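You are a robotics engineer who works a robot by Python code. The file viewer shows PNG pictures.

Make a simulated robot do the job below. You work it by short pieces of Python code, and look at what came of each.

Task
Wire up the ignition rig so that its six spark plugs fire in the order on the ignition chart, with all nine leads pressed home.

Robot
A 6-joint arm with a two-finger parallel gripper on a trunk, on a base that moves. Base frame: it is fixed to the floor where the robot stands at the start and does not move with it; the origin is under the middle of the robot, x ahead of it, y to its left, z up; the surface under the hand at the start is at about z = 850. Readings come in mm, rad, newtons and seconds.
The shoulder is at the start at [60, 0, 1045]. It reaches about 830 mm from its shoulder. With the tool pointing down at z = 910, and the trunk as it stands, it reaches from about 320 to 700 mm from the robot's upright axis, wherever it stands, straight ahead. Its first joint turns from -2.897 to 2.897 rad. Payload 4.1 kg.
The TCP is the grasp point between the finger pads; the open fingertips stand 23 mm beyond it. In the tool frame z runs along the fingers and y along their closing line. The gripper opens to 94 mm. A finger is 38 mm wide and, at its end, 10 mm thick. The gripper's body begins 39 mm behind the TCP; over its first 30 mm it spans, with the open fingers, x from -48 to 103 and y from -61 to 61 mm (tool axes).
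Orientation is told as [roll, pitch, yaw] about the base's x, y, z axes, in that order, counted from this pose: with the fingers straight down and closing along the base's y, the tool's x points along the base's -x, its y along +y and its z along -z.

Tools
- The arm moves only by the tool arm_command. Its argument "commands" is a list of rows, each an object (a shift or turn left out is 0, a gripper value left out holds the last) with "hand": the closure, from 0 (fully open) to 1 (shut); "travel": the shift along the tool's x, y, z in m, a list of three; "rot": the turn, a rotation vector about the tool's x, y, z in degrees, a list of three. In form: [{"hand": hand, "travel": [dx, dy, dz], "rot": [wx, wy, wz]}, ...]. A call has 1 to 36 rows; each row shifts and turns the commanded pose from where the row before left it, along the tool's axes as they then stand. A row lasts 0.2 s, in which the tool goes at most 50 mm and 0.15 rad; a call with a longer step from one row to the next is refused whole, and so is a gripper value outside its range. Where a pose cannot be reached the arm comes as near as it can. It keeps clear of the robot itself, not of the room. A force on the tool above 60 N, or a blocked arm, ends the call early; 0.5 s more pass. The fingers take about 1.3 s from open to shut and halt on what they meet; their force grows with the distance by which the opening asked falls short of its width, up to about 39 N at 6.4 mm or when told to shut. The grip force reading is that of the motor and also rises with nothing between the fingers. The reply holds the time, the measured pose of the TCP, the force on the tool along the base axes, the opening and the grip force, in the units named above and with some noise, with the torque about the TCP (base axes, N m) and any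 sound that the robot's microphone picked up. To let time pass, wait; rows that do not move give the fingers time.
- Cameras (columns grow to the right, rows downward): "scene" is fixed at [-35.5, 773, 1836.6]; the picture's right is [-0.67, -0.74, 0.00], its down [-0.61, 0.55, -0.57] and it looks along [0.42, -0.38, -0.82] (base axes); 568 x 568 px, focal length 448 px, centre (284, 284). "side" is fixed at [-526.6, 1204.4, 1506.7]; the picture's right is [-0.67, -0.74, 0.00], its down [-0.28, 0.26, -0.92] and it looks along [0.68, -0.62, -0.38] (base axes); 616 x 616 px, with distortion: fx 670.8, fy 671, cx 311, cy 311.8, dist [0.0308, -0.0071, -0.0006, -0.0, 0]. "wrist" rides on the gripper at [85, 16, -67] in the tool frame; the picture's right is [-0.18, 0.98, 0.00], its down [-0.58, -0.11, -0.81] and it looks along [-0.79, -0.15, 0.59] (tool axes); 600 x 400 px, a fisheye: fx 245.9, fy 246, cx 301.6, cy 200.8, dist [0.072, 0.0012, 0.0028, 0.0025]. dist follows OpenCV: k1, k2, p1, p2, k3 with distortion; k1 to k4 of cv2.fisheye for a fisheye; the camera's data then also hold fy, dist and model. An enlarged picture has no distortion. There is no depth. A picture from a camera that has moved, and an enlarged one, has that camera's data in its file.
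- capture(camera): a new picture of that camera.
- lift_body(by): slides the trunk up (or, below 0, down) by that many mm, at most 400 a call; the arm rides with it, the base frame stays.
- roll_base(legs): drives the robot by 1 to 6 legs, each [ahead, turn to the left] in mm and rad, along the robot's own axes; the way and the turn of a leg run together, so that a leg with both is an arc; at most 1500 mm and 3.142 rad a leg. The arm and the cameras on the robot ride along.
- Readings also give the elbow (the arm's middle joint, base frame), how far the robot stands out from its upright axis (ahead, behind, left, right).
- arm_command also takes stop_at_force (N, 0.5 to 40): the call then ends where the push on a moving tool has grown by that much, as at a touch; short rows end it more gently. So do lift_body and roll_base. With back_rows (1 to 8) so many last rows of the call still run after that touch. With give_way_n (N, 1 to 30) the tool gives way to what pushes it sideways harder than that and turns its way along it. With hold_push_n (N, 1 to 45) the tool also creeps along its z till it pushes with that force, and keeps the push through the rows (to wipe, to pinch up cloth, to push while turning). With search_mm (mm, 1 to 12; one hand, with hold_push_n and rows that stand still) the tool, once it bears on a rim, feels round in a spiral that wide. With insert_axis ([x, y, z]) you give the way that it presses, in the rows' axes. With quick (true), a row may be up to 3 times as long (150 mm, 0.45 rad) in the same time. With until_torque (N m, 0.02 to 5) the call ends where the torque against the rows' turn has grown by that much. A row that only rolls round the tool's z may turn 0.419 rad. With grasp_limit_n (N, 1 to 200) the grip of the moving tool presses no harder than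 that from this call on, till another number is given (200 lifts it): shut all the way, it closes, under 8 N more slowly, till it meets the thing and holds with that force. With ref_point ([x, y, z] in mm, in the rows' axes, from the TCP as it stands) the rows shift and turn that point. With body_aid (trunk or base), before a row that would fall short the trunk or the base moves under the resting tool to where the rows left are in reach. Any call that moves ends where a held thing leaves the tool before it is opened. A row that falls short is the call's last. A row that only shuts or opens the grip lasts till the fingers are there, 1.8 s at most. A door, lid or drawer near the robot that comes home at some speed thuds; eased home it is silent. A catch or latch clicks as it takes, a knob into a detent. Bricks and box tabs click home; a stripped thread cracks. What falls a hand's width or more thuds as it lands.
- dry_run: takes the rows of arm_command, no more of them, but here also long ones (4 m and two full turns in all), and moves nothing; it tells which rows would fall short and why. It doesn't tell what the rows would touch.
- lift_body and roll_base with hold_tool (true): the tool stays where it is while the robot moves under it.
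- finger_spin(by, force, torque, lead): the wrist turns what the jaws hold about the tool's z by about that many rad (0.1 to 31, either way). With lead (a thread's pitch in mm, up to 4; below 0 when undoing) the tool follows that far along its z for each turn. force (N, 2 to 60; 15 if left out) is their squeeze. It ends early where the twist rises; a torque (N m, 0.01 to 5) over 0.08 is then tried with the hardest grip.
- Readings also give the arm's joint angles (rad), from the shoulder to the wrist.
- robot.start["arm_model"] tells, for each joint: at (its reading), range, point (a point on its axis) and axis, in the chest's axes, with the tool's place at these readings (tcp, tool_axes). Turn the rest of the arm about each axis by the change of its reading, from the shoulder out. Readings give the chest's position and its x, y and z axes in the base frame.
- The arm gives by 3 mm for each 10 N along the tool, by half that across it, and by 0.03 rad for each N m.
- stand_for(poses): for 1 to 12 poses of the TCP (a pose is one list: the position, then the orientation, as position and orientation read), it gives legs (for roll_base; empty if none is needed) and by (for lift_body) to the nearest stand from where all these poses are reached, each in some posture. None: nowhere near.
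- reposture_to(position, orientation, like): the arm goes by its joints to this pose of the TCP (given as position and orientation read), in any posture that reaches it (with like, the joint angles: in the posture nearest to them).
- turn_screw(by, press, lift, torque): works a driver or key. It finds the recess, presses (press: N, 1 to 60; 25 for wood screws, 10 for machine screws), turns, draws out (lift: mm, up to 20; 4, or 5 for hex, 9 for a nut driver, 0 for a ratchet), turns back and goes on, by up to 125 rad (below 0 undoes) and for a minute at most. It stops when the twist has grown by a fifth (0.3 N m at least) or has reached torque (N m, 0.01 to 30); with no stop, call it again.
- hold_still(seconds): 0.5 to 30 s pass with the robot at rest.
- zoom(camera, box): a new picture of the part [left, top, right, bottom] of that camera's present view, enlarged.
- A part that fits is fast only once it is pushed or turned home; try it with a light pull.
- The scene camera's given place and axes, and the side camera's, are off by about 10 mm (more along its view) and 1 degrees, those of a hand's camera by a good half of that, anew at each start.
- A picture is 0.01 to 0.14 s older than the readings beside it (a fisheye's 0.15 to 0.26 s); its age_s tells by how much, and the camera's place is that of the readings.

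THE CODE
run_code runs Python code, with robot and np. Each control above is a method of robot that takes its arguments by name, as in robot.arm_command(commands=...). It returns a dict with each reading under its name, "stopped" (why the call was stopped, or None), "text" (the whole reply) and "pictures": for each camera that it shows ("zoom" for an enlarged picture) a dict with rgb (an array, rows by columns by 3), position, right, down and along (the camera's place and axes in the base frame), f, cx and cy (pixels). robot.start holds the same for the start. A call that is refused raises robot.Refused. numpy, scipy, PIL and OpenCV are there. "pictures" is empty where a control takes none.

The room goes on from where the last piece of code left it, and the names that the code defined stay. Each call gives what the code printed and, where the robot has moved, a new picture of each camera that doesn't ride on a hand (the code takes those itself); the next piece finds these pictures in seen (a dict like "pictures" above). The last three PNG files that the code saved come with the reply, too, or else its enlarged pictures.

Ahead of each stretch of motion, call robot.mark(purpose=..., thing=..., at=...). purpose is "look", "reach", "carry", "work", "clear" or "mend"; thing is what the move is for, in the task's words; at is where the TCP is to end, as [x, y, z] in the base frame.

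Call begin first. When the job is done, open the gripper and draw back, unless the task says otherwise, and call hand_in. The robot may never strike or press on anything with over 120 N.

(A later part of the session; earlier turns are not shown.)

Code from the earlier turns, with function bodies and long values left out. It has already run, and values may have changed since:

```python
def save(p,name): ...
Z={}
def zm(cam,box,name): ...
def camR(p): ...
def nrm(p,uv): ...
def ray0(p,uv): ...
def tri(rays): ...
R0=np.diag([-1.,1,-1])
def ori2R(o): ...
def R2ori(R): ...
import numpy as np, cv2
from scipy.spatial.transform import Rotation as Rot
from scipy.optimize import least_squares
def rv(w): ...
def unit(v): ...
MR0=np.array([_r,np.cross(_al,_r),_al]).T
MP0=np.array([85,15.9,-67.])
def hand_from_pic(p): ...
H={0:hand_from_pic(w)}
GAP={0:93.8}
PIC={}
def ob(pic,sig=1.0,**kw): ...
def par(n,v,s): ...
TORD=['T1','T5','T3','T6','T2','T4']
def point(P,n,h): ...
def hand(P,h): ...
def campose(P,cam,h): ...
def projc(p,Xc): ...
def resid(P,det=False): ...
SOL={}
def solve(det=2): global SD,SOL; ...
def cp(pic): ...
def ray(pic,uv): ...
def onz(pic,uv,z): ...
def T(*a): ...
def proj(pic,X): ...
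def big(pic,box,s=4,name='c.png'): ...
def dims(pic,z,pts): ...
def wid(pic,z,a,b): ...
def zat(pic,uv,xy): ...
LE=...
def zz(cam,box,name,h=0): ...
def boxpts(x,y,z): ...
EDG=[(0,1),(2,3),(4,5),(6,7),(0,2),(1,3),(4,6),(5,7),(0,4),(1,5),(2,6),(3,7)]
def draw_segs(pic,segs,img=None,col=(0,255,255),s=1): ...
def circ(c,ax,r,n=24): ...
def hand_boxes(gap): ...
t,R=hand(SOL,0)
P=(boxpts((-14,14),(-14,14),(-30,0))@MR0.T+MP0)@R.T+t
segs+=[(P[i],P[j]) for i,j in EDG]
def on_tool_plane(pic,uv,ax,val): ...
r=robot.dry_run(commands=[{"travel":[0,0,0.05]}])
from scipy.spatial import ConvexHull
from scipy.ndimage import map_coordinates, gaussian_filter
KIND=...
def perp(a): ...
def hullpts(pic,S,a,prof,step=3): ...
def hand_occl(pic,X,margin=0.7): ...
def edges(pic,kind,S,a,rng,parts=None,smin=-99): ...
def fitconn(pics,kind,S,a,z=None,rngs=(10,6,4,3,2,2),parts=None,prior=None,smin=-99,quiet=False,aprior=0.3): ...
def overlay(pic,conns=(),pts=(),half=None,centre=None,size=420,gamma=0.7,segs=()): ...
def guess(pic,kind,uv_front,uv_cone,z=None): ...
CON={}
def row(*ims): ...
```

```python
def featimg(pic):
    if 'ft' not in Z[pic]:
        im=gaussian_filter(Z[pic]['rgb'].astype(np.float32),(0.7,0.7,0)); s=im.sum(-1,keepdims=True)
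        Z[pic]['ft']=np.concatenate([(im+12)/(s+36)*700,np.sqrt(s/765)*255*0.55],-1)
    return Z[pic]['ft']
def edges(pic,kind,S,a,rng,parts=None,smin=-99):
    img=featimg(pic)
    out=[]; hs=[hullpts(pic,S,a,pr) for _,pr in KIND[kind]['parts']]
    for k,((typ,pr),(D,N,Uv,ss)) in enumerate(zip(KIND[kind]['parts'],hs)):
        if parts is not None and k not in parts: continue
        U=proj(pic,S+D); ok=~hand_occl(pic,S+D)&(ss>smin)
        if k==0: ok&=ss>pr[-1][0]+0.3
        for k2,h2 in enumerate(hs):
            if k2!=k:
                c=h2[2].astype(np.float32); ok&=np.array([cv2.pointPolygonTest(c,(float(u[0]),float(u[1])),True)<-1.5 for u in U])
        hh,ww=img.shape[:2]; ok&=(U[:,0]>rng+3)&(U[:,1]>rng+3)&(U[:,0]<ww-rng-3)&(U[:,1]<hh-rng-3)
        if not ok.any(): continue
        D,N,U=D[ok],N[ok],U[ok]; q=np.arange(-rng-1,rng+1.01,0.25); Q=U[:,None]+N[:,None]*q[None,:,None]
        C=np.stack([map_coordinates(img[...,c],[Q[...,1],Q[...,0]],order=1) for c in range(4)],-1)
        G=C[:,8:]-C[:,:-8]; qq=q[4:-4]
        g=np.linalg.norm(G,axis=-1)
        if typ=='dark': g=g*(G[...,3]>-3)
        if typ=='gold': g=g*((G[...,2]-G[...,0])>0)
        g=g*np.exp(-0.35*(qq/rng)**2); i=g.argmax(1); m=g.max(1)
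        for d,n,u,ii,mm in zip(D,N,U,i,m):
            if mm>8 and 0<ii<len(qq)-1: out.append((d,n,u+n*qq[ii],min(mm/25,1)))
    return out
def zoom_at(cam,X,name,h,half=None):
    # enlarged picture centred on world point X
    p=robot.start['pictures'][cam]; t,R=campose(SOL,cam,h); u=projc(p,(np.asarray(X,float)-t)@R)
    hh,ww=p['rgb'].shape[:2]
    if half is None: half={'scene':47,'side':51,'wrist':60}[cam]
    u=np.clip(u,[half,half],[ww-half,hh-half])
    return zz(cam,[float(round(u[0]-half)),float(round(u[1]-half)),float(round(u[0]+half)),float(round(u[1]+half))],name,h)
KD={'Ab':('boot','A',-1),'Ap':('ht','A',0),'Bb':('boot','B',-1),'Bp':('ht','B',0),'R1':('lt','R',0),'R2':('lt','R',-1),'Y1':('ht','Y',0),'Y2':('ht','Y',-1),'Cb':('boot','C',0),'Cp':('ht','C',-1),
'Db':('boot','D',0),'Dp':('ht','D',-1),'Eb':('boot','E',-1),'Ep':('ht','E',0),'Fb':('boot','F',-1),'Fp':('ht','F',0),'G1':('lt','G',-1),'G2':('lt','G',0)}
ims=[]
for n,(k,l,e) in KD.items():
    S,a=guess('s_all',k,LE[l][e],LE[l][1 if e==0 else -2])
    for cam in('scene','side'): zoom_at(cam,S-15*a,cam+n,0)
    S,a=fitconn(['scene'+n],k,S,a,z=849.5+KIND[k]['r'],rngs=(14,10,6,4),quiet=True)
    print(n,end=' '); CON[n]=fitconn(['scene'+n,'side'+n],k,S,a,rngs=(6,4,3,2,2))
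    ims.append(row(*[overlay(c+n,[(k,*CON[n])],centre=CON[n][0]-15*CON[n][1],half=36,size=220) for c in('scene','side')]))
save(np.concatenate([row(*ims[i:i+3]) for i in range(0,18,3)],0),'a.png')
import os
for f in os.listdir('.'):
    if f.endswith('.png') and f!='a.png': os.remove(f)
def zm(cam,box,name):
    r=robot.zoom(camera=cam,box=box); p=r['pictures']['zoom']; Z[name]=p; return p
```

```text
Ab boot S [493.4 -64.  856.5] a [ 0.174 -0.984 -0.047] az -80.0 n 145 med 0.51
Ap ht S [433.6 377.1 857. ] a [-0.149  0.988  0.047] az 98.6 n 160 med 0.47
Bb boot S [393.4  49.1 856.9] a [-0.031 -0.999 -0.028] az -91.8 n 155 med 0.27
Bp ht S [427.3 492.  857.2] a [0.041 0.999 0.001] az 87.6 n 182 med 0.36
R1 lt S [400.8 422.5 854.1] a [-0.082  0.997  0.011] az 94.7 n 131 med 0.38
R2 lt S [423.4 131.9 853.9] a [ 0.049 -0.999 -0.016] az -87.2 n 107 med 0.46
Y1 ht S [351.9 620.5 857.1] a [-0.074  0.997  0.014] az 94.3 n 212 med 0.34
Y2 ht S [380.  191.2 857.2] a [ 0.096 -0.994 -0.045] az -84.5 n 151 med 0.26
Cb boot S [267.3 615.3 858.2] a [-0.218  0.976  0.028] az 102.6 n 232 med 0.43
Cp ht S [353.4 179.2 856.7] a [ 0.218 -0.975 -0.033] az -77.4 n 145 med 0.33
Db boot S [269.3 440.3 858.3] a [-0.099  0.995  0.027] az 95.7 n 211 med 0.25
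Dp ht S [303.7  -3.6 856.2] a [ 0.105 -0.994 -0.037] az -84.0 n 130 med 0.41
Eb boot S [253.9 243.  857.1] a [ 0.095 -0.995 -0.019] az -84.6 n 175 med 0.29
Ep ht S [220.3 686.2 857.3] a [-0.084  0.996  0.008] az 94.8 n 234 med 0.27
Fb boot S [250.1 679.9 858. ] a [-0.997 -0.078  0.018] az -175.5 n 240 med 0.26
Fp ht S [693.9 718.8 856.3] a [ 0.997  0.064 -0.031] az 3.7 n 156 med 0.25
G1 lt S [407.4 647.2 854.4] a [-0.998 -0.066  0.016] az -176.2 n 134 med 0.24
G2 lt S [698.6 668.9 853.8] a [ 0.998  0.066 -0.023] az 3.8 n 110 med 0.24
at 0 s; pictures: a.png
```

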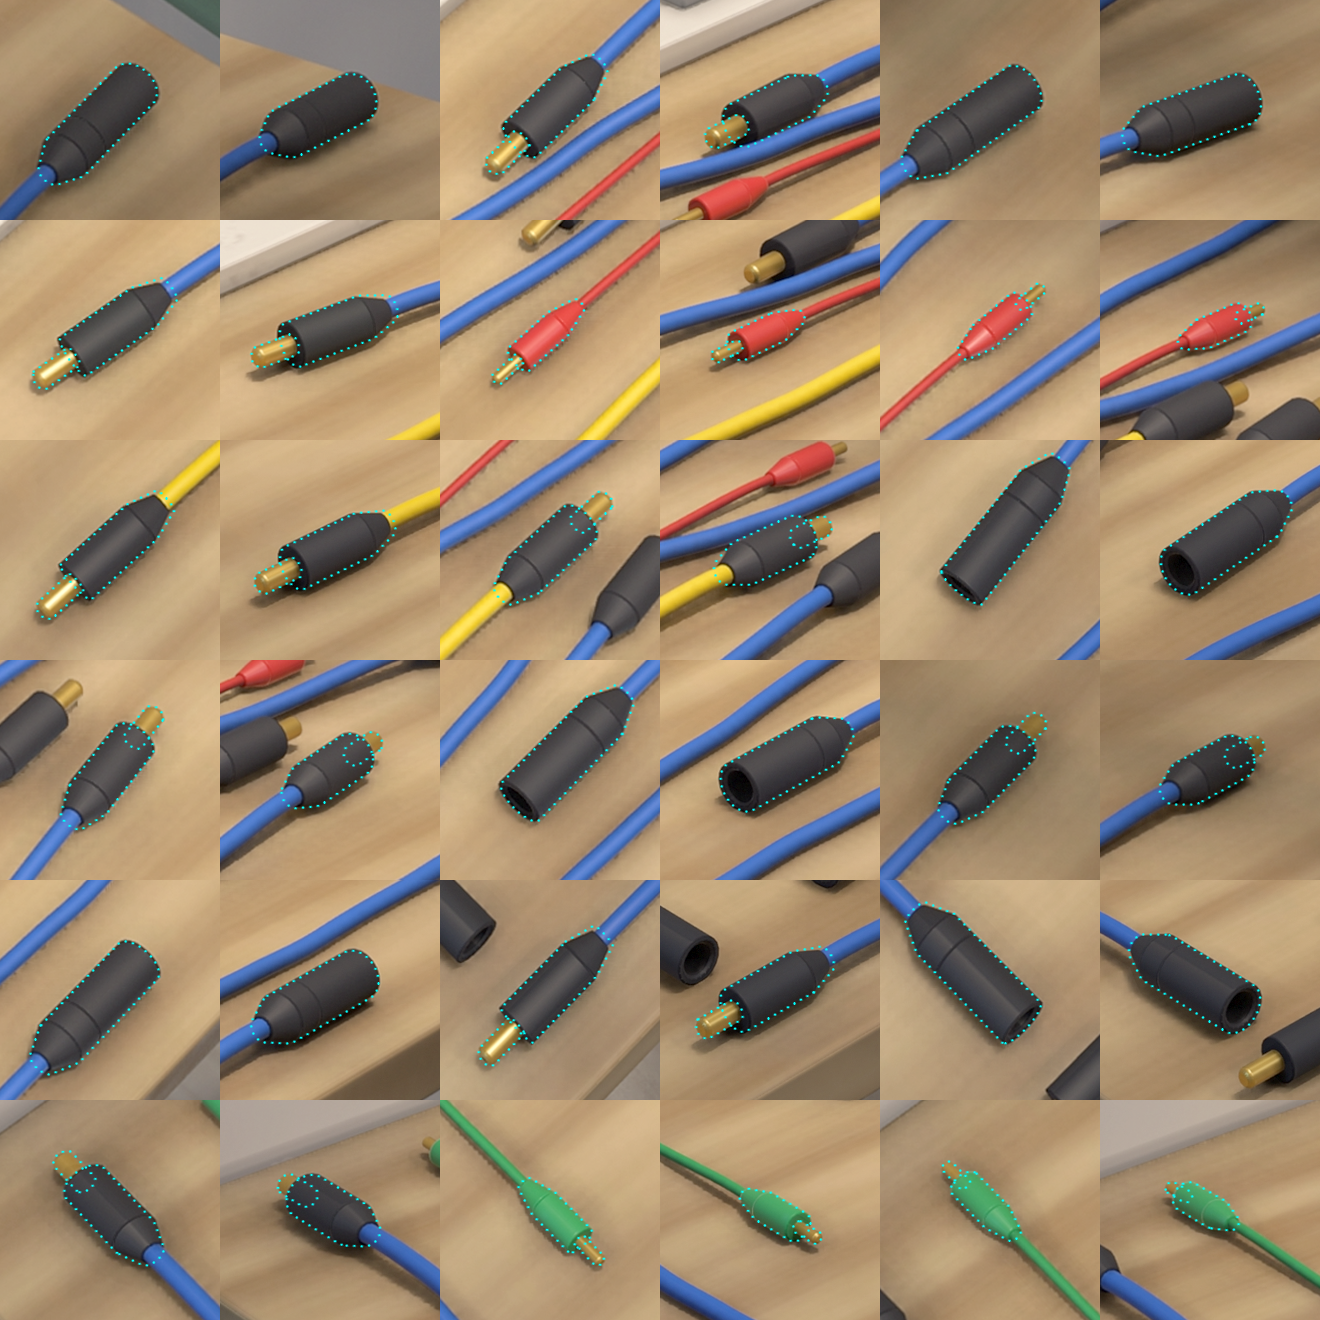

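```python
D2R=np.pi/180; UP=np.array([0,0,1.]); ZT=849.5
def Rz(a): return rv([0,0,a])
def Ry(a): return rv([0,a,0])
def Rat(al,tau): return Rz((al-180)*D2R)@Ry(tau*D2R)@R0
assert np.allclose(Rat(90,30)[:,2],[0,.5,-.866],atol=1e-3)
BASE=dict(x=0.,y=0.,h=0.,z=1044.1)
L1,L2,L3=314.2,338.7,177.0
def ik(t,R,base=None,flip=False):
    b=base or BASE; Rb=Rz(b['h']); wc=Rb.T@(t-L3*R[:,2]-[b['x'],b['y'],b['z']])-[60,0,0]; Rl=Rb.T@R
    az=np.arctan2(wc[1],wc[0]); r=np.hypot(wc[0],wc[1]); d=np.linalg.norm(wc)
    c=(d*d-L1*L1-L2*L2)/(2*L1*L2)
    if abs(c)>1: return None,d,None
    e=np.arccos(c); a1=np.arctan2(r,wc[2])-np.arctan2(L2*np.sin(e),L1+L2*np.cos(e))
    j2=a1-0.1158; j4=e+0.2228; ph=j2+j4
    Ff=Rz(az)@Ry(ph)            # forearm frame, z along forearm
    M=Ff.T@Rl
    j5,j6,j7=Rot.from_matrix(M).as_euler('ZYZ')
    if flip: j5,j6,j7=(j5+2*np.pi)%(2*np.pi)-np.pi,-j6,(j7+2*np.pi)%(2*np.pi)-np.pi
    el=Rb@(np.array([60,0,0])+Rz(az)@np.array([L1*np.sin(a1),0,L1*np.cos(a1)]))+[b['x'],b['y'],b['z']]
    return np.array([-az,j2,j4,j5,j6,j7]),d,el
print(ik(np.array([355.5,75.5,1140]),R0))
# scene primitives
RA=SOL['row'][4]+np.pi/2
def sd_box(P,c,hs,ang=0):
    Q=np.abs((P-c)@Rz(ang))-hs; return np.linalg.norm(np.maximum(Q,0),axis=1)+np.minimum(Q.max(1),0)
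def sd_cyl(P,c,r,z0,z1):
    Q=np.c_[np.linalg.norm(P[:,:2]-c[:2],axis=1)-r,np.abs(P[:,2]-(z0+z1)/2)-(z1-z0)/2]; return np.linalg.norm(np.maximum(Q,0),axis=1)+np.minimum(Q.max(1),0)
SEATED={}
def W(n): return point(SOL,n,0)
def prims():
    RA=SOL['row'][4]+np.pi/2; ex=Rz(RA)[:,0]; pr={}
    pr['table']=lambda P:sd_box(P,np.array([491,325,ZT-12]),np.array([274,421,12]),RA)
    pr['wall']=lambda P:(np.array([792,-77,0])-P)@ex+5
    pr['board']=lambda P:sd_box(P,np.array([602,315,ZT+6]),np.array([110,280,6]),RA)
    c=(W('P1')+W('P6'))/2; zj=SOL['zj'][0]; pr['row']=lambda P,c=c:sd_box(P,np.r_[c[:2],zj-19],np.array([18,150,19]),RA)
    for i in range(1,7):
        n='P%d'%i; c=W(n); pr[n]=lambda P,c=c:np.minimum(sd_cyl(P,c,5.2,900,c[2]),sd_cyl(P,c,9.5,890,c[2]-30))
    for n in('CB','MINUS','PLUS','V12'):
        c=W(n)-6*ex-19*UP; pr[n]=lambda P,c=c:sd_box(P,c,np.array([16,17.5,19]),RA)
    for n in TORD+['TC','COIL']:
        c=W(n); pr[n]=lambda P,c=c:sd_cyl(P,c,10.5,900,c[2])
    c=W('TC'); pr['cap']=lambda P,c=c:sd_cyl(P,c,58,860,c[2]-26)
    c=W('COIL'); pr['coil']=lambda P,c=c:sd_cyl(P,c,28,860,c[2]-22)
    for n,k in SEATED.items():
        c=W(n); z0=c[2]-(30 if k=='boot' else 0); pr['c_'+n]=lambda P,c=c,k=k,z0=z0:sd_cyl(P,c,KIND[k]['r'],z0,z0+KIND[k]['L']+10)
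    return pr
def boxsurf(b,st=4):
    g=[np.linspace(lo,hi,int((hi-lo)/st)+2) for lo,hi in b]; P=np.array(np.meshgrid(*g,indexing='ij')).reshape(3,-1).T
    on=np.zeros(len(P),bool)
    for i in range(3): on|=np.isclose(P[:,i],b[i][0])|np.isclose(P[:,i],b[i][1])
    return P[on]
_FB={}
_an=np.linspace(0,2*np.pi,24,endpoint=False)
BODY={'rail':boxsurf(((-26,26),(-48,48),(-90,-39)),6),'motor':boxsurf(((-48,-26),(-14,14),(-80,-44))),
 'cam':np.r_[boxsurf(((-13,13),(-13,13),(-26,2)))@MR0.T+[88,15,-70],np.linspace([35,6,-98],[85,15,-80],10)],
 'neck':np.concatenate([np.c_[40*np.cos(_an),40*np.sin(_an),np.full(24,z)] for z in np.arange(-140,-89,10)])}
def handpts(gap):
    g=round(gap*2)/2
    if g not in _FB: _FB[g]=np.concatenate([boxsurf(b,2.5) for b in hand_boxes(g)[:6]])
    return dict(BODY,finger=_FB[g])
def clear(t,R,gap,base=None,pr=None,extra=None):
    pr=pr or prims(); out=[]; q,d,el=ik(t,R,base); parts={k:v@R.T+t for k,v in handpts(gap).items()}
    wc=t-L3*R[:,2]; rad={'wrist':50,'fore':36}; parts['wrist']=wc[None]
    if el is not None: parts['fore']=np.linspace(wc,el,12)
    if extra is not None: parts['held']=extra
    for k,P in parts.items():
        for n,f in pr.items(): out.append((round(float(f(P).min()-rad.get(k,0)),1),k,n))
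    out.sort(); return out
def grip_tool(th,c,h0):
    th*=D2R; a=np.array([np.cos(th),0,np.sin(th)]); U=np.array([np.sin(th),0,-np.cos(th)]); return np.array([-19,0,23.])+c*a+h0*U,a
def pick_pose(S,a,th,c,h0):
    al=np.degrees(np.arctan2(a[1],a[0]))%360; R=Rat(al,th); St,at=grip_tool(th,c,h0); return S-R@St,R,al
def ins_pose(Sw,St,at,psi):
    th=np.degrees(np.arctan2(at[2],at[0])); R=Rat(psi,th-90); v=R@at; ax=np.cross(v,-UP); R=rv(ax)@R
    return Sw-R@St,R
def report(t,R,gap,base=None,n=4):
    q,d,el=ik(t,R,base); print(' t',t.round(0),'d %.0f'%d,'q',None if q is None else np.degrees(q).round(0),clear(t,R,gap,base)[:n])
S,a=CON['Ab']; S=np.r_[S[:2],ZT+8.5]
for th in(35,45,55):
    t,R,al=pick_pose(S,a,th,33,7.5); report(t,R,40)
    for psi in(184,210,230):
        t,R=ins_pose(W('P4')-30*UP,*grip_tool(th,33,7.5),psi); report(t,R,22)
print('pin')
for psi in(124.4,184.4,214,244.4):
    t,R=ins_pose(W('T4'),*grip_tool(55,22,6.5),psi); report(t,R,20)
```

```text
(array([-0.25 , -0.216,  2.011, -0.   ,  1.346,  0.25 ]), np.float64(409.26142012166264), array([  29.607,   -7.765, 1356.73 ]))
 t [488. -34. 880.] d 416 q [ -9.  33. 114. -52.  46. -49.] [(1.0, 'finger', 'table'), (20.0, 'rail', 'row'), (26.0, 'rail', 'P6'), (34.9, 'motor', 'board')]
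 t [514. 168. 938.] d 347 q [ -27.   23.  129. -140.   30.  158.] [(5.8, 'finger', 'P4'), (10.3, 'finger', 'row'), (22.2, 'finger', 'P3'), (22.3, 'finger', 'P5')]
 t [516. 158. 938.] d 342 q [ -15.   22.  130.  153.   29. -165.] [(5.8, 'finger', 'P4'), (10.3, 'finger', 'row'), (15.3, 'finger', 'P5'), (22.7, 'finger', 'P3')]
 t [521. 152. 938.] d 371 q [  -6.   25.  124.  111.   37. -144.] [(5.5, 'finger', 'P5'), (5.8, 'finger', 'P4'), (10.3, 'finger', 'row'), (16.4, 'rail', 'P6')]
 t [487. -29. 880.] d 418 q [-13.  36. 113. -61.  54. -39.] [(1.0, 'finger', 'table'), (7.2, 'rail', 'row'), (19.6, 'rail', 'P6'), (27.4, 'motor', 'board')]
 t [514. 168. 943.] d 366 q [ -26.   20.  125. -117.   17.  134.] [(5.8, 'finger', 'P4'), (14.6, 'finger', 'row'), (23.6, 'finger', 'P3'), (23.6, 'finger', 'P5')]
 t [517. 158. 943.] d 362 q [ -15.   20.  126.  132.   14. -143.] [(5.8, 'finger', 'P4'), (14.5, 'finger', 'row'), (15.7, 'finger', 'P5'), (22.7, 'finger', 'P3')]
 t [521. 152. 943.] d 386 q [  -8.   23.  120.   90.   28. -122.] [(5.5, 'finger', 'P5'), (5.8, 'finger', 'P4'), (14.5, 'finger', 'row'), (22.3, 'rail', 'P6')]
 t [486. -24. 879.] d 423 q [-17.  40. 112. -67.  62. -32.] [(1.0, 'finger', 'table'), (3.9, 'rail', 'row'), (14.7, 'rail', 'P6'), (15.7, 'motor', 'table')]
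 t [515. 168. 949.] d 391 q [-24.  20. 119. -57.  14.  74.] [(5.8, 'finger', 'P4'), (20.4, 'finger', 'row'), (23.6, 'finger', 'P3'), (23.6, 'finger', 'P5')]
 t [517. 159. 949.] d 388 q [-16.  20. 120.  51.  10. -62.] [(5.8, 'finger', 'P4'), (17.7, 'finger', 'P5'), (19.6, 'finger', 'row'), (22.7, 'finger', 'P3')]
 t [522. 153. 949.] d 407 q [-11.  22. 116.  59.  25. -90.] [(5.6, 'finger', 'P5'), (5.8, 'finger', 'P4'), (19.6, 'finger', 'row'), (26.3, 'finger', 'P3')]
pin
 t [601. 218. 987.] d 577 q [-32.  46.  69. -38.  69. 103.] [(3.3, 'finger', 'T1'), (10.2, 'finger', 'T4'), (16.1, 'finger', 'TC'), (19.2, 'finger', 'cap')]
 t [592. 198. 987.] d 479 q [-24.  28.  99. -30.  23.  44.] [(10.2, 'finger', 'T4'), (20.0, 'finger', 'cap'), (21.4, 'finger', 'T1'), (21.4, 'finger', 'T2')]
 t [595. 187. 987.] d 478 q [-16.  28.  99.  28.  22. -41.] [(10.2, 'finger', 'T4'), (14.5, 'finger', 'T2'), (19.2, 'finger', 'cap'), (22.0, 'finger', 'TC')]
 t [604. 180. 987.] d 516 q [-10.  34.  89.  42.  44. -82.] [(3.3, 'finger', 'T2'), (10.2, 'finger', 'T4'), (16.1, 'finger', 'TC'), (19.2, 'finger', 'cap')]
at 0 s; pictures: none, as the robot has not moved
```

```python
from scipy.interpolate import PchipInterpolator
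LOG=[]; ST=dict(t=H[0][0].copy(),R=H[0][1].copy(),gap=93.8,cmdgap=94.,h=0,yaw=0.)
ST['t']=np.array([355.3,75.3,1140.0])
def key(t,R,gap=None,yaw=None):
    o=R2ori(R)
    if yaw is not None: o[2]+=2*np.pi*np.round((yaw*D2R-o[2])/(2*np.pi))
    return np.r_[t,o,np.nan if gap is None else gap]
def kk(t,al,tau,gap=None): return np.r_[t,0,tau*D2R,(al-180)*D2R,np.nan if gap is None else gap]
def cur(): return key(ST['t'],ST['R'],ST['cmdgap'],np.degrees(ST['yaw']))
def plan(keys,v=38,wv=0.135,start=None,ease=2.5):
    K=np.array([cur() if start is None else start]+list(keys))
    for i in range(1,len(K)):
        if np.isnan(K[i,6]): K[i,6]=K[i-1,6]
    def cost(A,B): return max(np.linalg.norm(A[:3]-B[:3])/v,np.linalg.norm(Rot.from_matrix(ori2R(A[3:6]).T@ori2R(B[3:6])).as_rotvec())/wv,1e-6)
    u=np.r_[0,np.cumsum([max(np.linalg.norm(K[i,:3]-K[i+1,:3])/v,np.linalg.norm(K[i,3:6]-K[i+1,3:6])/wv,1e-3) for i in range(len(K)-1)])]
    f=PchipInterpolator(u,K,axis=0); uu=np.linspace(0,u[-1],200); Q=f(uu); c=np.r_[0,np.cumsum([cost(Q[i],Q[i+1]) for i in range(199)])]
    n=max(1,int(np.ceil(c[-1]+ease*min(1,c[-1]/1.5)*0.8)))
    while True:
        i=np.arange(n)+0.5; sp=np.minimum(1,np.minimum(i,n-i)/ease+0.05); s=np.cumsum(sp); s*=c[-1]/s[-1]
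        if np.diff(np.r_[0,s]).max()<=1.03: break
        n+=1
    return np.vstack([K[0],f(np.interp(s,c,uu))])
def rows_of(P,grip=True):
    rows=[]
    for A,B in zip(P[:-1],P[1:]):
        Ra=ori2R(A[3:6]); r={'travel':[float(x) for x in Ra.T@(B[:3]-A[:3])/1000],'rot':[float(x) for x in np.degrees(Rot.from_matrix(Ra.T@ori2R(B[3:6])).as_rotvec())]}
        if grip and abs(B[6]-P[0,6])>1e-6: r['hand']=float(np.clip(1-B[6]/94,0,1))
        rows.append(r)
    return rows
def check(P,gap=None,held=None,base=None,dry=True,verbose=False,skip=()):
    pr=prims(); worst={}; qs=[]; ds=[]
    for i,p in enumerate(P):
        R=ori2R(p[3:6]); q,d,el=ik(p[:3],R,base); ds.append(d); qs.append(np.full(6,np.nan) if q is None else np.degrees(q))
        ex=None
        if held is not None:
            k,St,at=held; e1,e2=perp(at); ex=np.array([St+s*at+r*(np.cos(x)*e1+np.sin(x)*e2) for _,prf in KIND[k]['parts'] for s,r in prf for x in _an[::3]])@R.T+p[:3]
        for c,a,b in clear(p[:3],R,p[6] if gap is None else gap,base,pr,ex)[:6]:
            if (a,b) not in worst or c<worst[(a,b)][0]: worst[(a,b)]=(c,i)
    qs=np.array(qs)
    if verbose: print(np.c_[P[:,:3],qs].round(0))
    print('rows',len(P)-1,'d %.0f..%.0f'%(min(ds),max(ds)),'j6 %.0f..%.0f'%(np.nanmin(qs[:,4]),np.nanmax(qs[:,4])),'|j5| %.0f |j7| %.0f'%(np.nanmax(np.abs(qs[:,3])),np.nanmax(np.abs(qs[:,5]))),'maxstep',np.nanmax(np.abs(np.diff(qs,axis=0)),0).round(0))
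    print('  clear',[(k,v) for k,v in sorted(worst.items(),key=lambda kv:kv[1][0])[:6]])
    if dry and base is None and len(P)<=37: print('  dry:',robot.dry_run(commands=rows_of(P))['text'])
def absorb(r,show=True):
    LOG.append({k:v for k,v in r.items() if k!='pictures'})
    h=max(H)+1; pw=robot.capture(camera='wrist')['pictures']['wrist']; H[h]=hand_from_pic(pw); GAP[h]=r['finger_gap']; ST['h']=h
    Z['w%d'%h]=pw; PIC['w%d'%h]=('wrist',h)
    ST['t']=np.array(r['position'],float); ST['R']=H[h][1]; ST['gap']=r['finger_gap']; ST['r']=r
    o=R2ori(ST['R']); ST['yaw']=o[2]+2*np.pi*np.round((ST['yaw']-o[2])/(2*np.pi))
    BASE.update(x=r['chest position'][0],y=r['chest position'][1],z=r['chest position'][2],h=float(np.arctan2(r['chest axes'][0][1],r['chest axes'][0][0])))
    if show:
        known={'stopped','text','t','position','orientation','wrist_force','moment','finger_gap','gripper_force','joint angles','elbow','trunk travel left (down, up)','robot x, y, heading','stands out','chest position','chest axes','pictures'}
        print('h',h,'t',r['t'],'pos',r['position'],'cam-pos',(H[h][0]-ST['t']).round(1),'ori',np.degrees(o).round(2),'F',r['wrist_force'],'M',r['moment'],'gap',r['finger_gap'],'gf',r['gripper_force'],'stop',r['stopped'],{k:v for k,v in r.items() if k not in known})
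    return r
def run(P,grip=True,extra=(),**kw):
    rows=rows_of(P,grip)+list(extra); r=robot.arm_command(commands=rows,**kw)
    ST['yaw']=P[-1,5]
    for x in rows:
        if 'hand' in x: ST['cmdgap']=94*(1-x['hand'])
    absorb(r); ST['goal']=P[-1].copy()
    print('   err',(ST['t']-P[-1,:3]).round(1),np.degrees(Rot.from_matrix(ST['R']@ori2R(P[-1,3:6]).T).as_rotvec()).round(2))
    return r
S,a=CON['Ab']; S=np.r_[S[:2],ZT+8.5]; a=unit([a[0]-0.02,a[1],0]); GR=(48,31,7.5)
t,R,al=pick_pose(S,a,*GR); report(t,R,40); print(al)
P=plan([kk(t+[-25,25,110],al-20,GR[0]-12,46),kk(t+[0,0,35],al,GR[0],42)]); check(P,verbose=True)
```

```text
t [488. -29. 880.] d 422 q [-14.  37. 112. -62.  57. -37.] [(1.0, 'finger', 'table'), (3.8, 'rail', 'row'), (17.0, 'rail', 'P6'), (23.7, 'motor', 'board')]
278.90752554174304
[[ 355.   75. 1140.  -14.  -12.  115.   -0.   77.   14.]
 [ 358.   74. 1139.  -14.  -12.  115.    0.   78.   12.]
 [ 364.   70. 1135.  -13.  -10.  113.    0.   78.    6.]
 [ 374.   64. 1129.  -12.   -6.  112.   -0.   80.   -2.]
 [ 384.   58. 1120.  -11.   -3.  110.   -1.   81.   -9.]
 [ 394.   51. 1109.  -10.    0.  108.   -3.   82.  -16.]
 [ 403.   44. 1097.  -10.    4.  107.   -5.   82.  -22.]
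 [ 412.   38. 1084.  -10.    7.  106.   -8.   82.  -28.]
 [ 421.   31. 1070.  -11.   10.  105.  -12.   81.  -33.]
 [ 430.   24. 1054.  -11.   13.  105.  -16.   80.  -38.]
 [ 439.   16. 1038.  -12.   15.  105.  -20.   78.  -42.]
 [ 448.    9. 1021.  -12.   18.  106.  -25.   76.  -45.]
 [ 456.    2. 1004.  -13.   20.  106.  -30.   73.  -47.]
 [ 465.   -6.  986.  -13.   23.  108.  -36.   70.  -48.]
 [ 473.  -14.  964.  -14.   25.  109.  -43.   66.  -48.]
 [ 481.  -22.  939.  -14.   29.  111.  -51.   62.  -45.]
 [ 486.  -27.  922.  -14.   31.  112.  -57.   60.  -43.]
 [ 488.  -29.  915.  -14.   32.  113.  -59.   59.  -42.]]
rows 17 d 409..453 j6 59..82 |j5| 59 |j7| 48 maxstep [1. 3. 2. 8. 4. 8.]
  clear [(('rail', 'P6'), (23.0, 17)), (('rail', 'row'), (29.4, 17)), (('finger', 'table'), (36.0, 17)), (('motor', 'row'), (36.9, 17)), (('finger', 'row'), (37.9, 17)), (('neck', 'P6'), (38.5, 17))]
  dry: every row is in reach
at 0 s; pictures: scene, side
```

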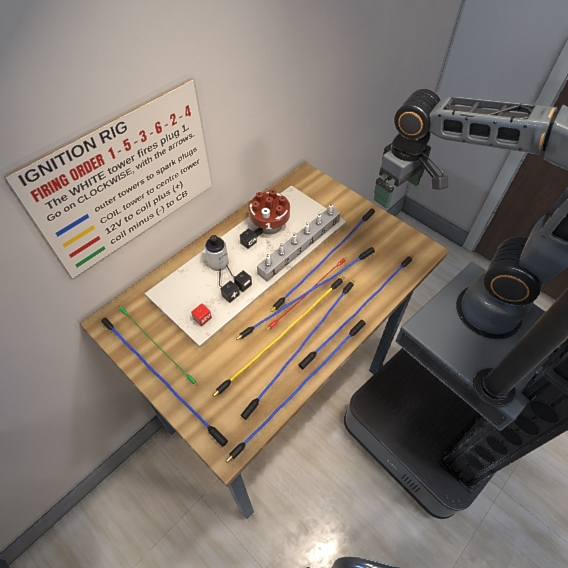

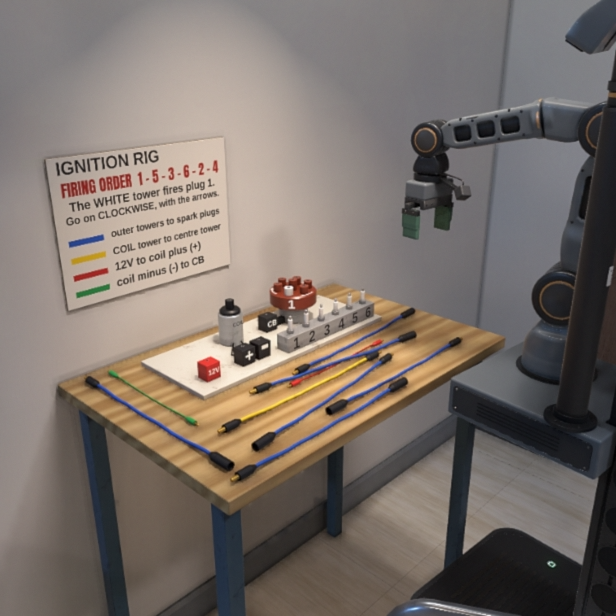

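```python
GR=(44,30,7.5)
t,R,al=pick_pose(S,a,*GR); report(t,R,40)
robot.mark(purpose='reach',thing='blue lead boot for spark plug 4',at=[float(x) for x in t])
P=plan([kk(t+[-25,25,110],al-20,GR[0]-12,46),kk(t+[0,0,35],al,GR[0],42)])
r=run(P); print(r['text']); h=ST['h']
def look(X,tag=None,cams=('scene','side','wrist'),half=None):
    h=ST['h']; ns=[]
    for c in cams:
        n='%s%d%s'%(c[:2],h,tag or ''); zoom_at(c,X,n,h,half); ns.append(n)
    return ns
ns=look(t+[0,0,30])
save(row(*[overlay(n,[('boot',*CON['Ab'])],size=600,gamma=0.8) for n in ns[:2]]),'a.png')
zoom_at('wrist',S-20*a,'wi%d'%h,h,80)
save(row(overlay('wi%d'%h,[('boot',*CON['Ab'])],size=400),Z['w%d'%h]['rgb']),'b.png')
```

```text
t [488. -32. 880.] d 421 q [-12.  36. 113. -59.  54. -40.] [(1.0, 'finger', 'table'), (10.1, 'rail', 'row'), (19.2, 'rail', 'P6'), (26.3, 'motor', 'board')]
h 1 t 3.8 pos [489.0, -31.0, 916.7] cam-pos [-1.3 -0.6 -0.7] ori [ 0.15 43.87 98.92] F [-0.6, 0.3, 0.1] M [-0.02, 0.02, -0.01] gap 42.4 gf 0.1 stop None {"joints allow a turn about the tool's z of": [3.665, -2.094]}
   err [0.6 1.  1.5] [ 0.11  0.13 -0.1 ]
t: 3.8
position: [489.0, -31.0, 916.7]
orientation: [0.002, 0.764, 1.729]
wrist_force: [-0.6, 0.3, 0.1]
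moment: [-0.02, 0.02, -0.01]
finger_gap: 42.4
gripper_force: 0.1
joint angles: [-0.213, 0.539, 0.0, 1.969, -0.983, 0.979, -0.794]
elbow: [244.5, 37.5, 1294.4]
joints allow a turn about the tool's z of: [3.665, -2.094]
trunk travel left (down, up): [-475.0, 115.0]
robot x, y, heading: [0.3, -2.7, 0.0]
stands out: [535.0, 255.0, 298.0, 268.0]
chest position: [-0.1, 0.5, 1044.1]
chest axes: [[1.0, 0.0, 0.0], [0.0, 1.0, -0.0001], [0.0, 0.0001, 1.0]]
at 4 s; pictures: scene, side, a.png, b.png
```

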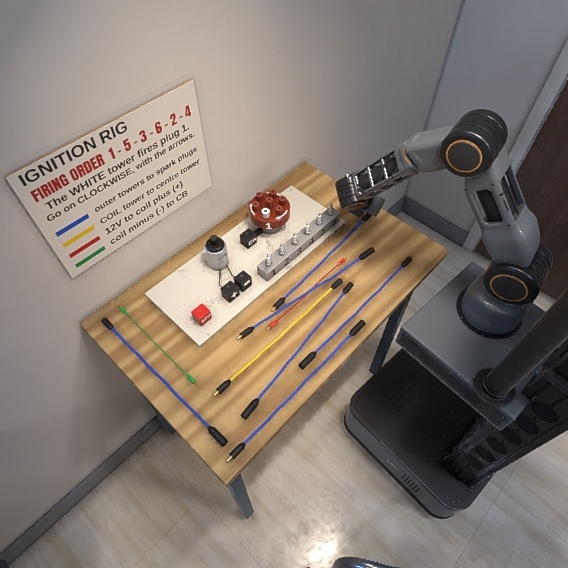

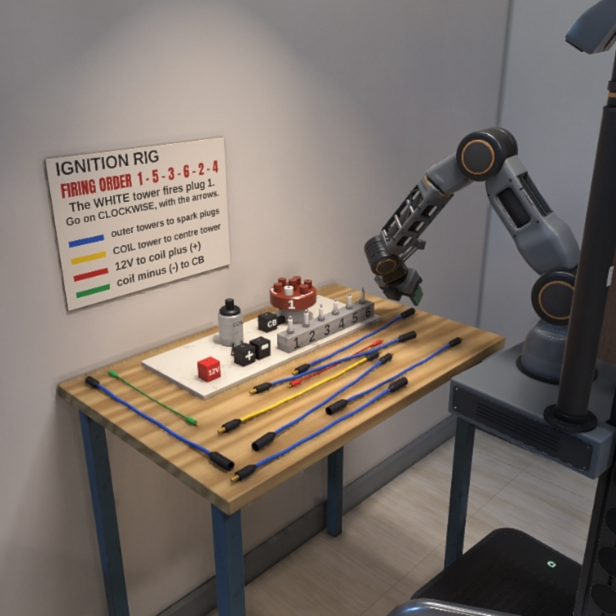

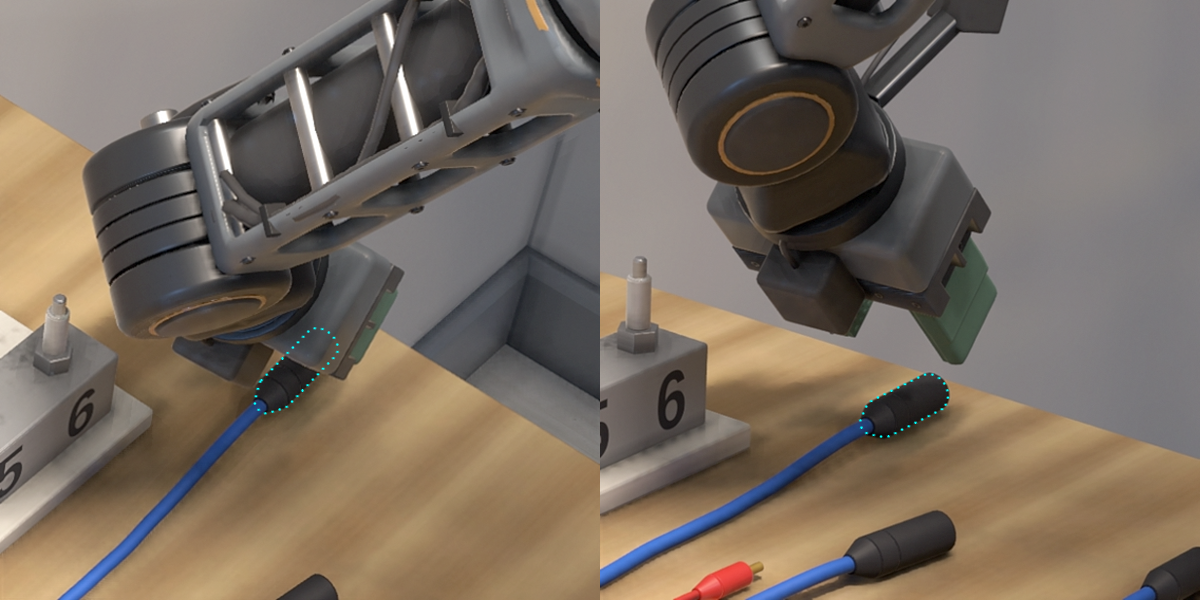

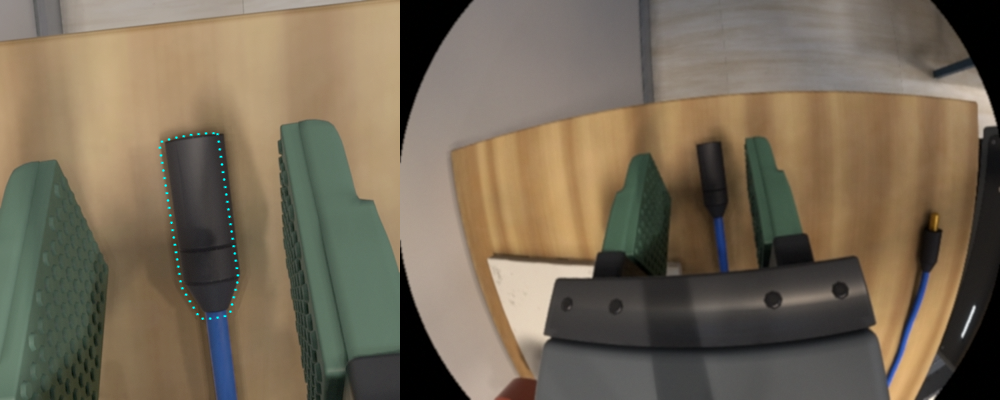

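```python
h=ST['h']
Sw,aw=fitconn(['wi%d'%h],'boot',*CON['Ab'],z=ZT+8.5,rngs=(8,5,3,2))
fitconn(['wi%d'%h,'sideAb','sceneAb'],'boot',Sw,aw,rngs=(5,3,2))
Sw[2]=ZT+8.5
t,R,al=pick_pose(Sw,unit([aw[0],aw[1],0]),*GR); report(t,R,40)
ST['t']=(ST['t']+H[h][0])/2
P=plan([kk(t+[0,0,2.5],al,GR[0],36)],v=15)
def wrows(R,dv,n): return [{'travel':[float(x) for x in R.T@np.asarray(dv,float)/n/1000]} for i in range(n)]
r=run(P)
r=robot.arm_command(commands=wrows(R,[0,0,-6],10)+wrows(R,[0,0,0.8],1),stop_at_force=2.5,back_rows=1); absorb(r)
def corner(h=None):
    t,R=H[h or ST['h']]; return t+R@[-19,0,23]
print(corner(),r['text'][:200])
```

```text
boot S [491.6 -63.8 858. ] a [ 0.132 -0.979  0.153] az -82.3 n 203 med 0.26
boot S [491.5 -63.5 858.7] a [ 0.129 -0.975  0.182] az -82.5 n 279 med 0.43
 t [487. -32. 880.] d 422 q [-12.  36. 112. -58.  54. -40.] [(1.0, 'finger', 'table'), (10.5, 'rail', 'row'), (18.9, 'rail', 'P6'), (26.0, 'motor', 'board')]
h 2 t 5.1 pos [489.0, -32.2, 882.7] cam-pos [-2.2 -0.9  0.2] ori [ 0.04 44.12 98.06] F [-0.7, -0.8, 0.2] M [0.01, 0.03, 0.0] gap 36.6 gf 0.0 stop None {"joints allow a turn about the tool's z of": [3.665, -2.269]}
   err [ 1.7 -0.4 -0. ] [-0.12  0.01  0.39]
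h 3 t 7.6 pos [488.1, -33.1, 880.6] cam-pos [-1.7  0.  -0.1] ori [-0.09 44.02 97.51] F [-0.3, 0.6, -0.2] M [-0.03, -0.01, 0.01] gap 36.6 gf 0.0 stop None {"joints allow a turn about the tool's z of": [3.665, -2.269], 'a touch in row 7; it went on from row 11': ''}
[486.701 -35.349 850.728] t: 7.6
position: [488.1, -33.1, 880.6]
orientation: [-0.001, 0.77, 1.701]
wrist_force: [-0.3, 0.6, -0.2]
moment: [-0.03, -0.01, 0.01]
finger_gap: 36.6
gripper_force: 0.0
joint angles: [-0.213, 0.632,
at 8 s; pictures: scene, side
```

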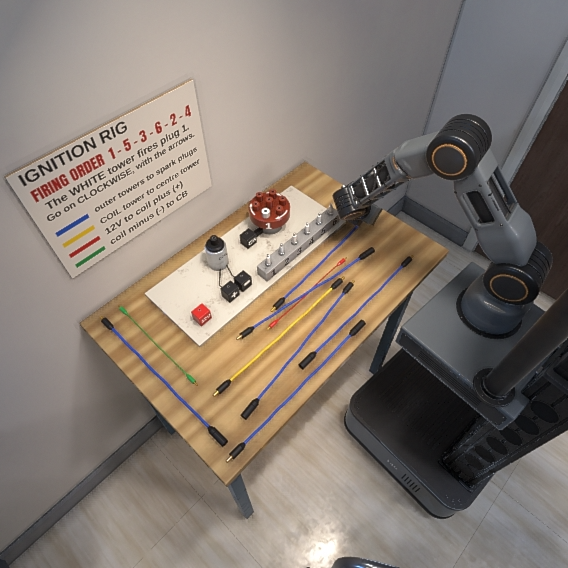

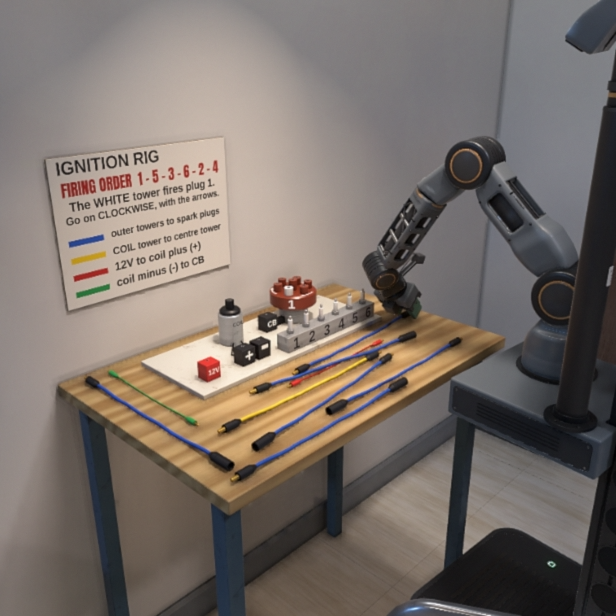

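```python
ZT=850.
def grip(gap,**kw):
    r=robot.arm_command(commands=[{'hand':float(np.clip(1-gap/94,0,1))}],**kw); ST['cmdgap']=gap; return absorb(r)
r=grip(0); h=ST['h']
zoom_at('wrist',Sw-20*aw,'wi%d'%h,h,70); zoom_at('side',Sw-20*aw,'si%d'%h,h)
save(row(overlay('wi%d'%h,[('boot',Sw,unit([aw[0],aw[1],0]))],size=600),overlay('si%d'%h,[],size=600)),'a.png')
```

```text
h 4 t 8.6 pos [488.0, -33.0, 880.6] cam-pos [-1.6 -0.  -0.1] ori [-0.08 44.02 97.51] F [-0.2, 0.4, 0.9] M [0.05, -0.01, -0.02] gap 16.2 gf 38.8 stop None {'mean force': [-0.08, -0.08, 0.41], "joints allow a turn about the tool's z of": [3.665, -2.269]}
at 9 s; pictures: scene, side, a.png
```

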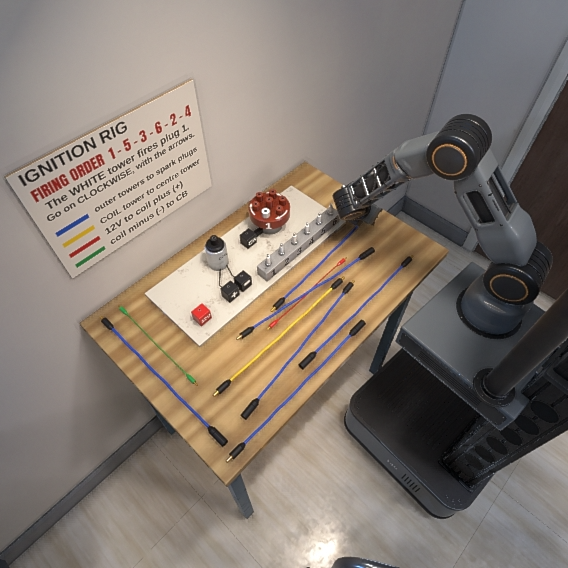

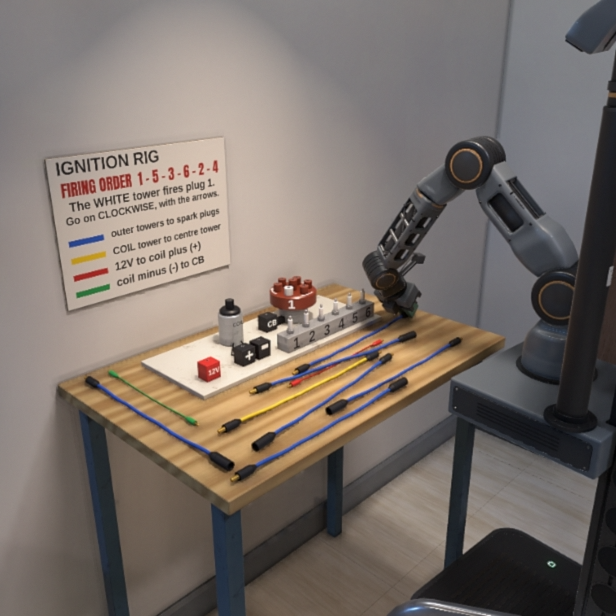

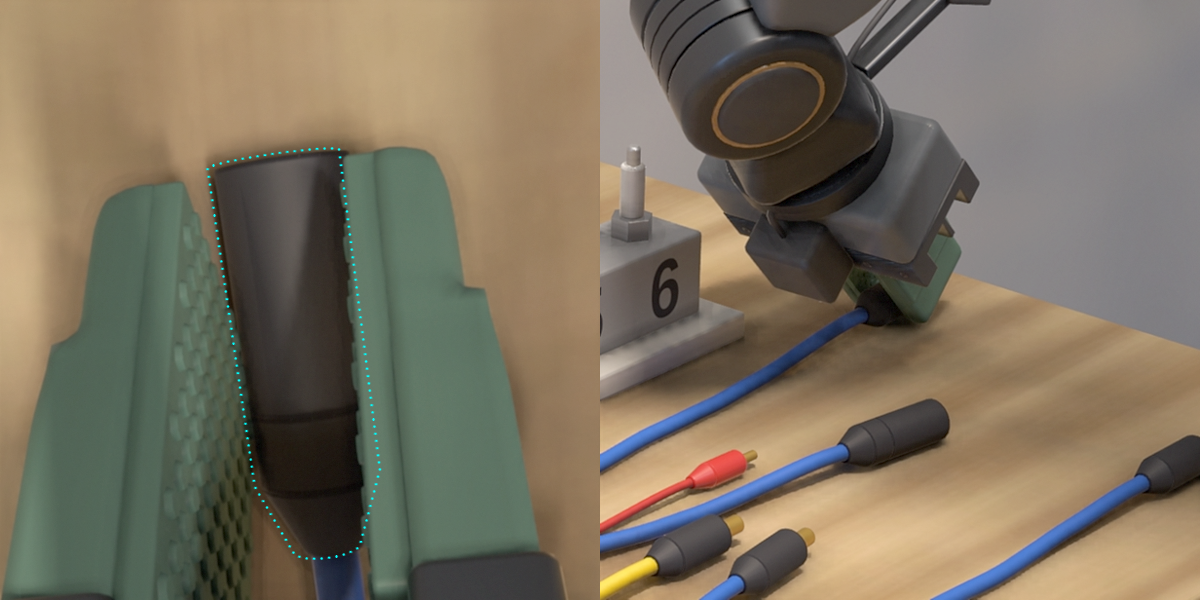

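```python
def sync(): ST['t']=H[ST['h']][0].copy()
_abs=absorb
def absorb(r,show=True):
    _abs(r,False); rd=ST['t'].copy(); sync()
    known={'stopped','text','t','position','orientation','wrist_force','moment','finger_gap','gripper_force','joint angles','elbow','trunk travel left (down, up)','robot x, y, heading','stands out','chest position','chest axes','pictures',"joints allow a turn about the tool's z of"}
    if show: print('h',ST['h'],'t',r['t'],'pos',ST['t'].round(1),'rd',(rd-ST['t']).round(1),'ori',np.degrees(R2ori(ST['R'])).round(2),'F',r['wrist_force'],'M',r['moment'],'gap',r['finger_gap'],'stop',r['stopped'],{k:v for k,v in r.items() if k not in known})
    return r
sync()
def to_tool(S,a,h=None):
    t,R=H[h or ST['h']]; return R.T@(S-t),R.T@a
def to_world(St,at,h=None):
    t,R=H[h or ST['h']]; return t+R@St,R@at
St,at=to_tool(np.r_[Sw[:2],858.5],unit([aw[0],aw[1],0])); St[1]=0; at[1]=0; at=unit(at); print(St,at)
HELD=('boot',St,at)
t,R=ins_pose(W('P4')+9*UP,St,at,228); t0=ST['t']
P=plan([kk(t0+[-8,8,50],275,38),kk([462,50,1000],255,0),kk(t+[-22,-22,22],232,-38),key(t,R)]); check(P,gap=16,held=HELD,verbose=False,dry=False)
robot.mark(purpose='carry',thing='blue lead boot to spark plug 4',at=[float(x) for x in t])
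r=run(P); h=ST['h']
ns=look(W('P4')+15*UP)
C=('boot',*to_world(St,at))
save(row(*[overlay(n,[C],[W('P4')],centre=W('P4')+10*UP,half=45,size=480) for n in ns]),'a.png'); save(Z['w%d'%h],'b.png')
```

```text
[ 7.168  0.    37.479] [0.719 0.    0.695]
rows 16 d 384..431 j6 27..58 |j5| 85 |j7| 114 maxstep [ 1.  5.  2. 16.  5. 13.]
  clear [(('held', 'table'), (-0.0, 0)), (('finger', 'table'), (0.7, 0)), (('held', 'P4'), (9.6, 16)), (('rail', 'row'), (11.7, 0)), (('finger', 'P4'), (18.3, 16)), (('rail', 'P6'), (20.3, 0))]
h 5 t 12.2 pos [520.9 152.6 975.9] rd [2.1 2.  1. ] ori [ -0.36 -45.83  48.61] F [-0.2, 0.2, 0.0] M [-0.06, 0.0, 0.01] gap 16.2 stop None {}
   err [-0.1 -0.3 -2. ] [-0.28 -0.09  0.36]
at 13 s; pictures: scene, side, a.png, b.png
```

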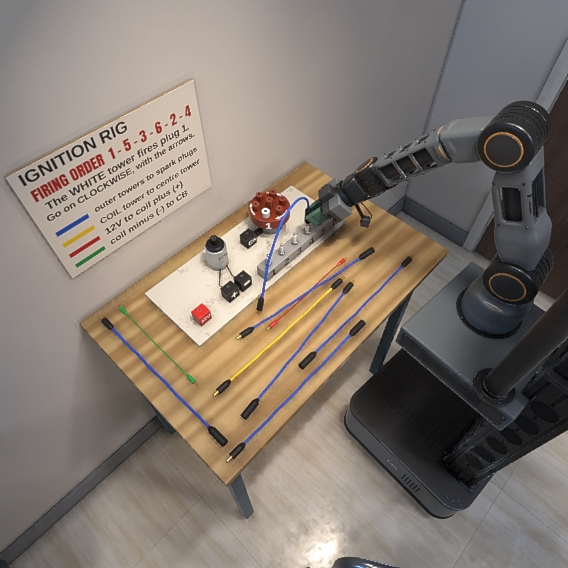

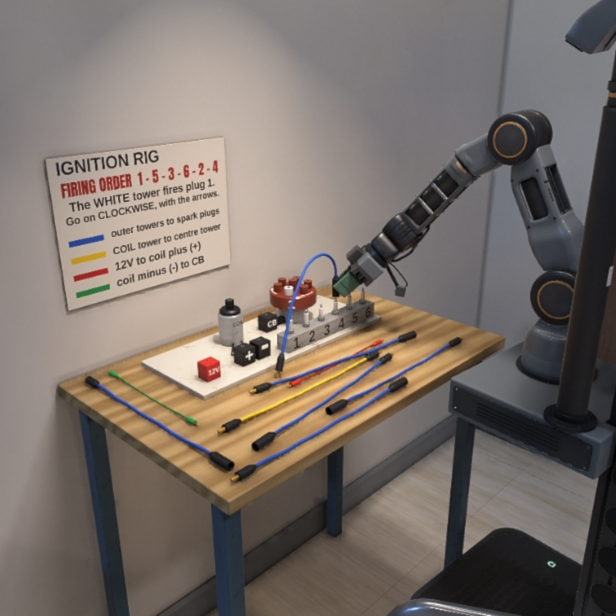

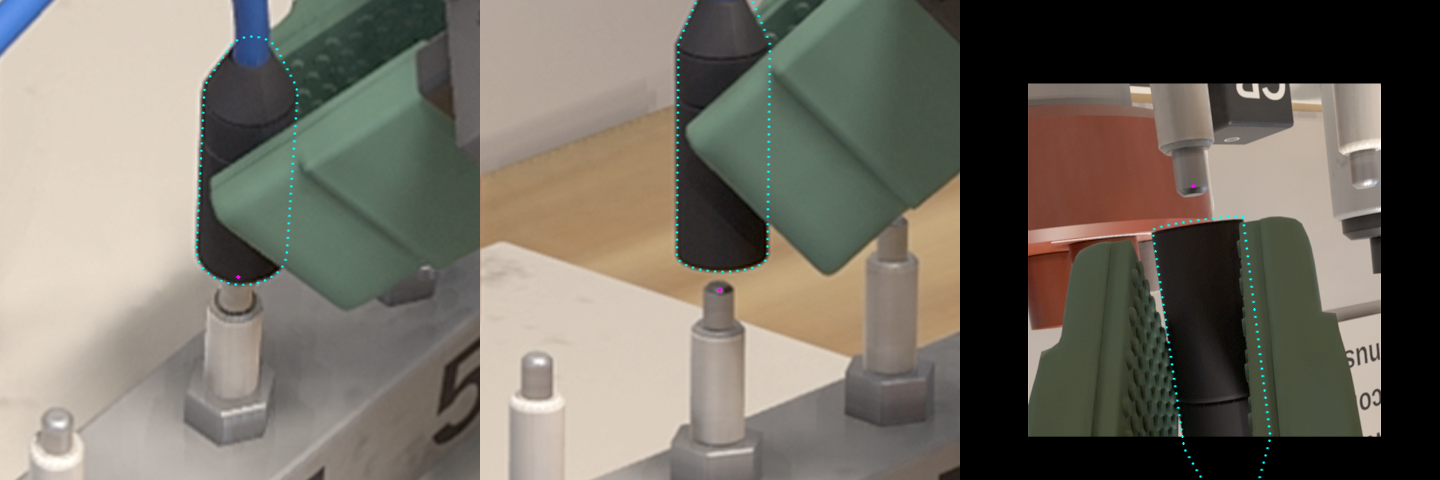

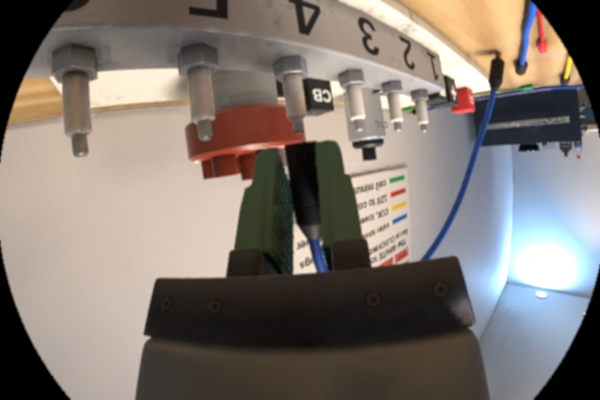

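```python
KIND['boot']['parts']=[('dark',[(0,8.4),(-42,8.4),(-52,4.3)])]
KIND['plug']=dict(r=5,L=30,parts=[('col',[(-7,5.1),(-30,5.1)]),('col',[(-6.5,2.9),(-1,2.9),(0.8,1.5)])],tip=0)
Sb,ab=fitconn(ns,'boot',*to_world(St,at),rngs=(5,3,2,2)); print('in tool',to_tool(Sb,ab),St,at)
Sb2,ab2=fitconn(ns[:2],'boot',*to_world(St,at),rngs=(5,3,2,2))
Sp,ap=fitconn(ns,'plug',W('P4'),UP,rngs=(5,3,2,2),aprior=0.001); print(W('P4'))
Sp2,ap=fitconn(ns[:2],'plug',W('P4'),UP,rngs=(5,3,2,2),aprior=0.001)
save(row(*[overlay(n,[('boot',Sb,ab),('plug',Sp,UP)],centre=W('P4')+5*UP,half=35,size=480) for n in ns]),'a.png')
```

```text
boot S [535.5 168.4 945.2] a [-0.004 -0.031 -1.   ] az -97.5 n 205 med 0.37
in tool (array([ 7.03 , -0.322, 36.764]), array([ 0.735, -0.013,  0.678])) [ 7.168  0.    37.479] [0.719 0.    0.695]
boot S [535.3 168.8 945.3] a [ 0.004 -0.033 -0.999] az -82.8 n 125 med 0.46
plug S [536.1 169.1 938. ] a [ 0. -0.  1.] az -55.9 n 202 med 0.43
[535.731 169.228 937.624]
plug S [533.9 171.4 938.8] a [0. 0. 1.] az 41.2 n 82 med 0.24
at 13 s; pictures: a.png
```

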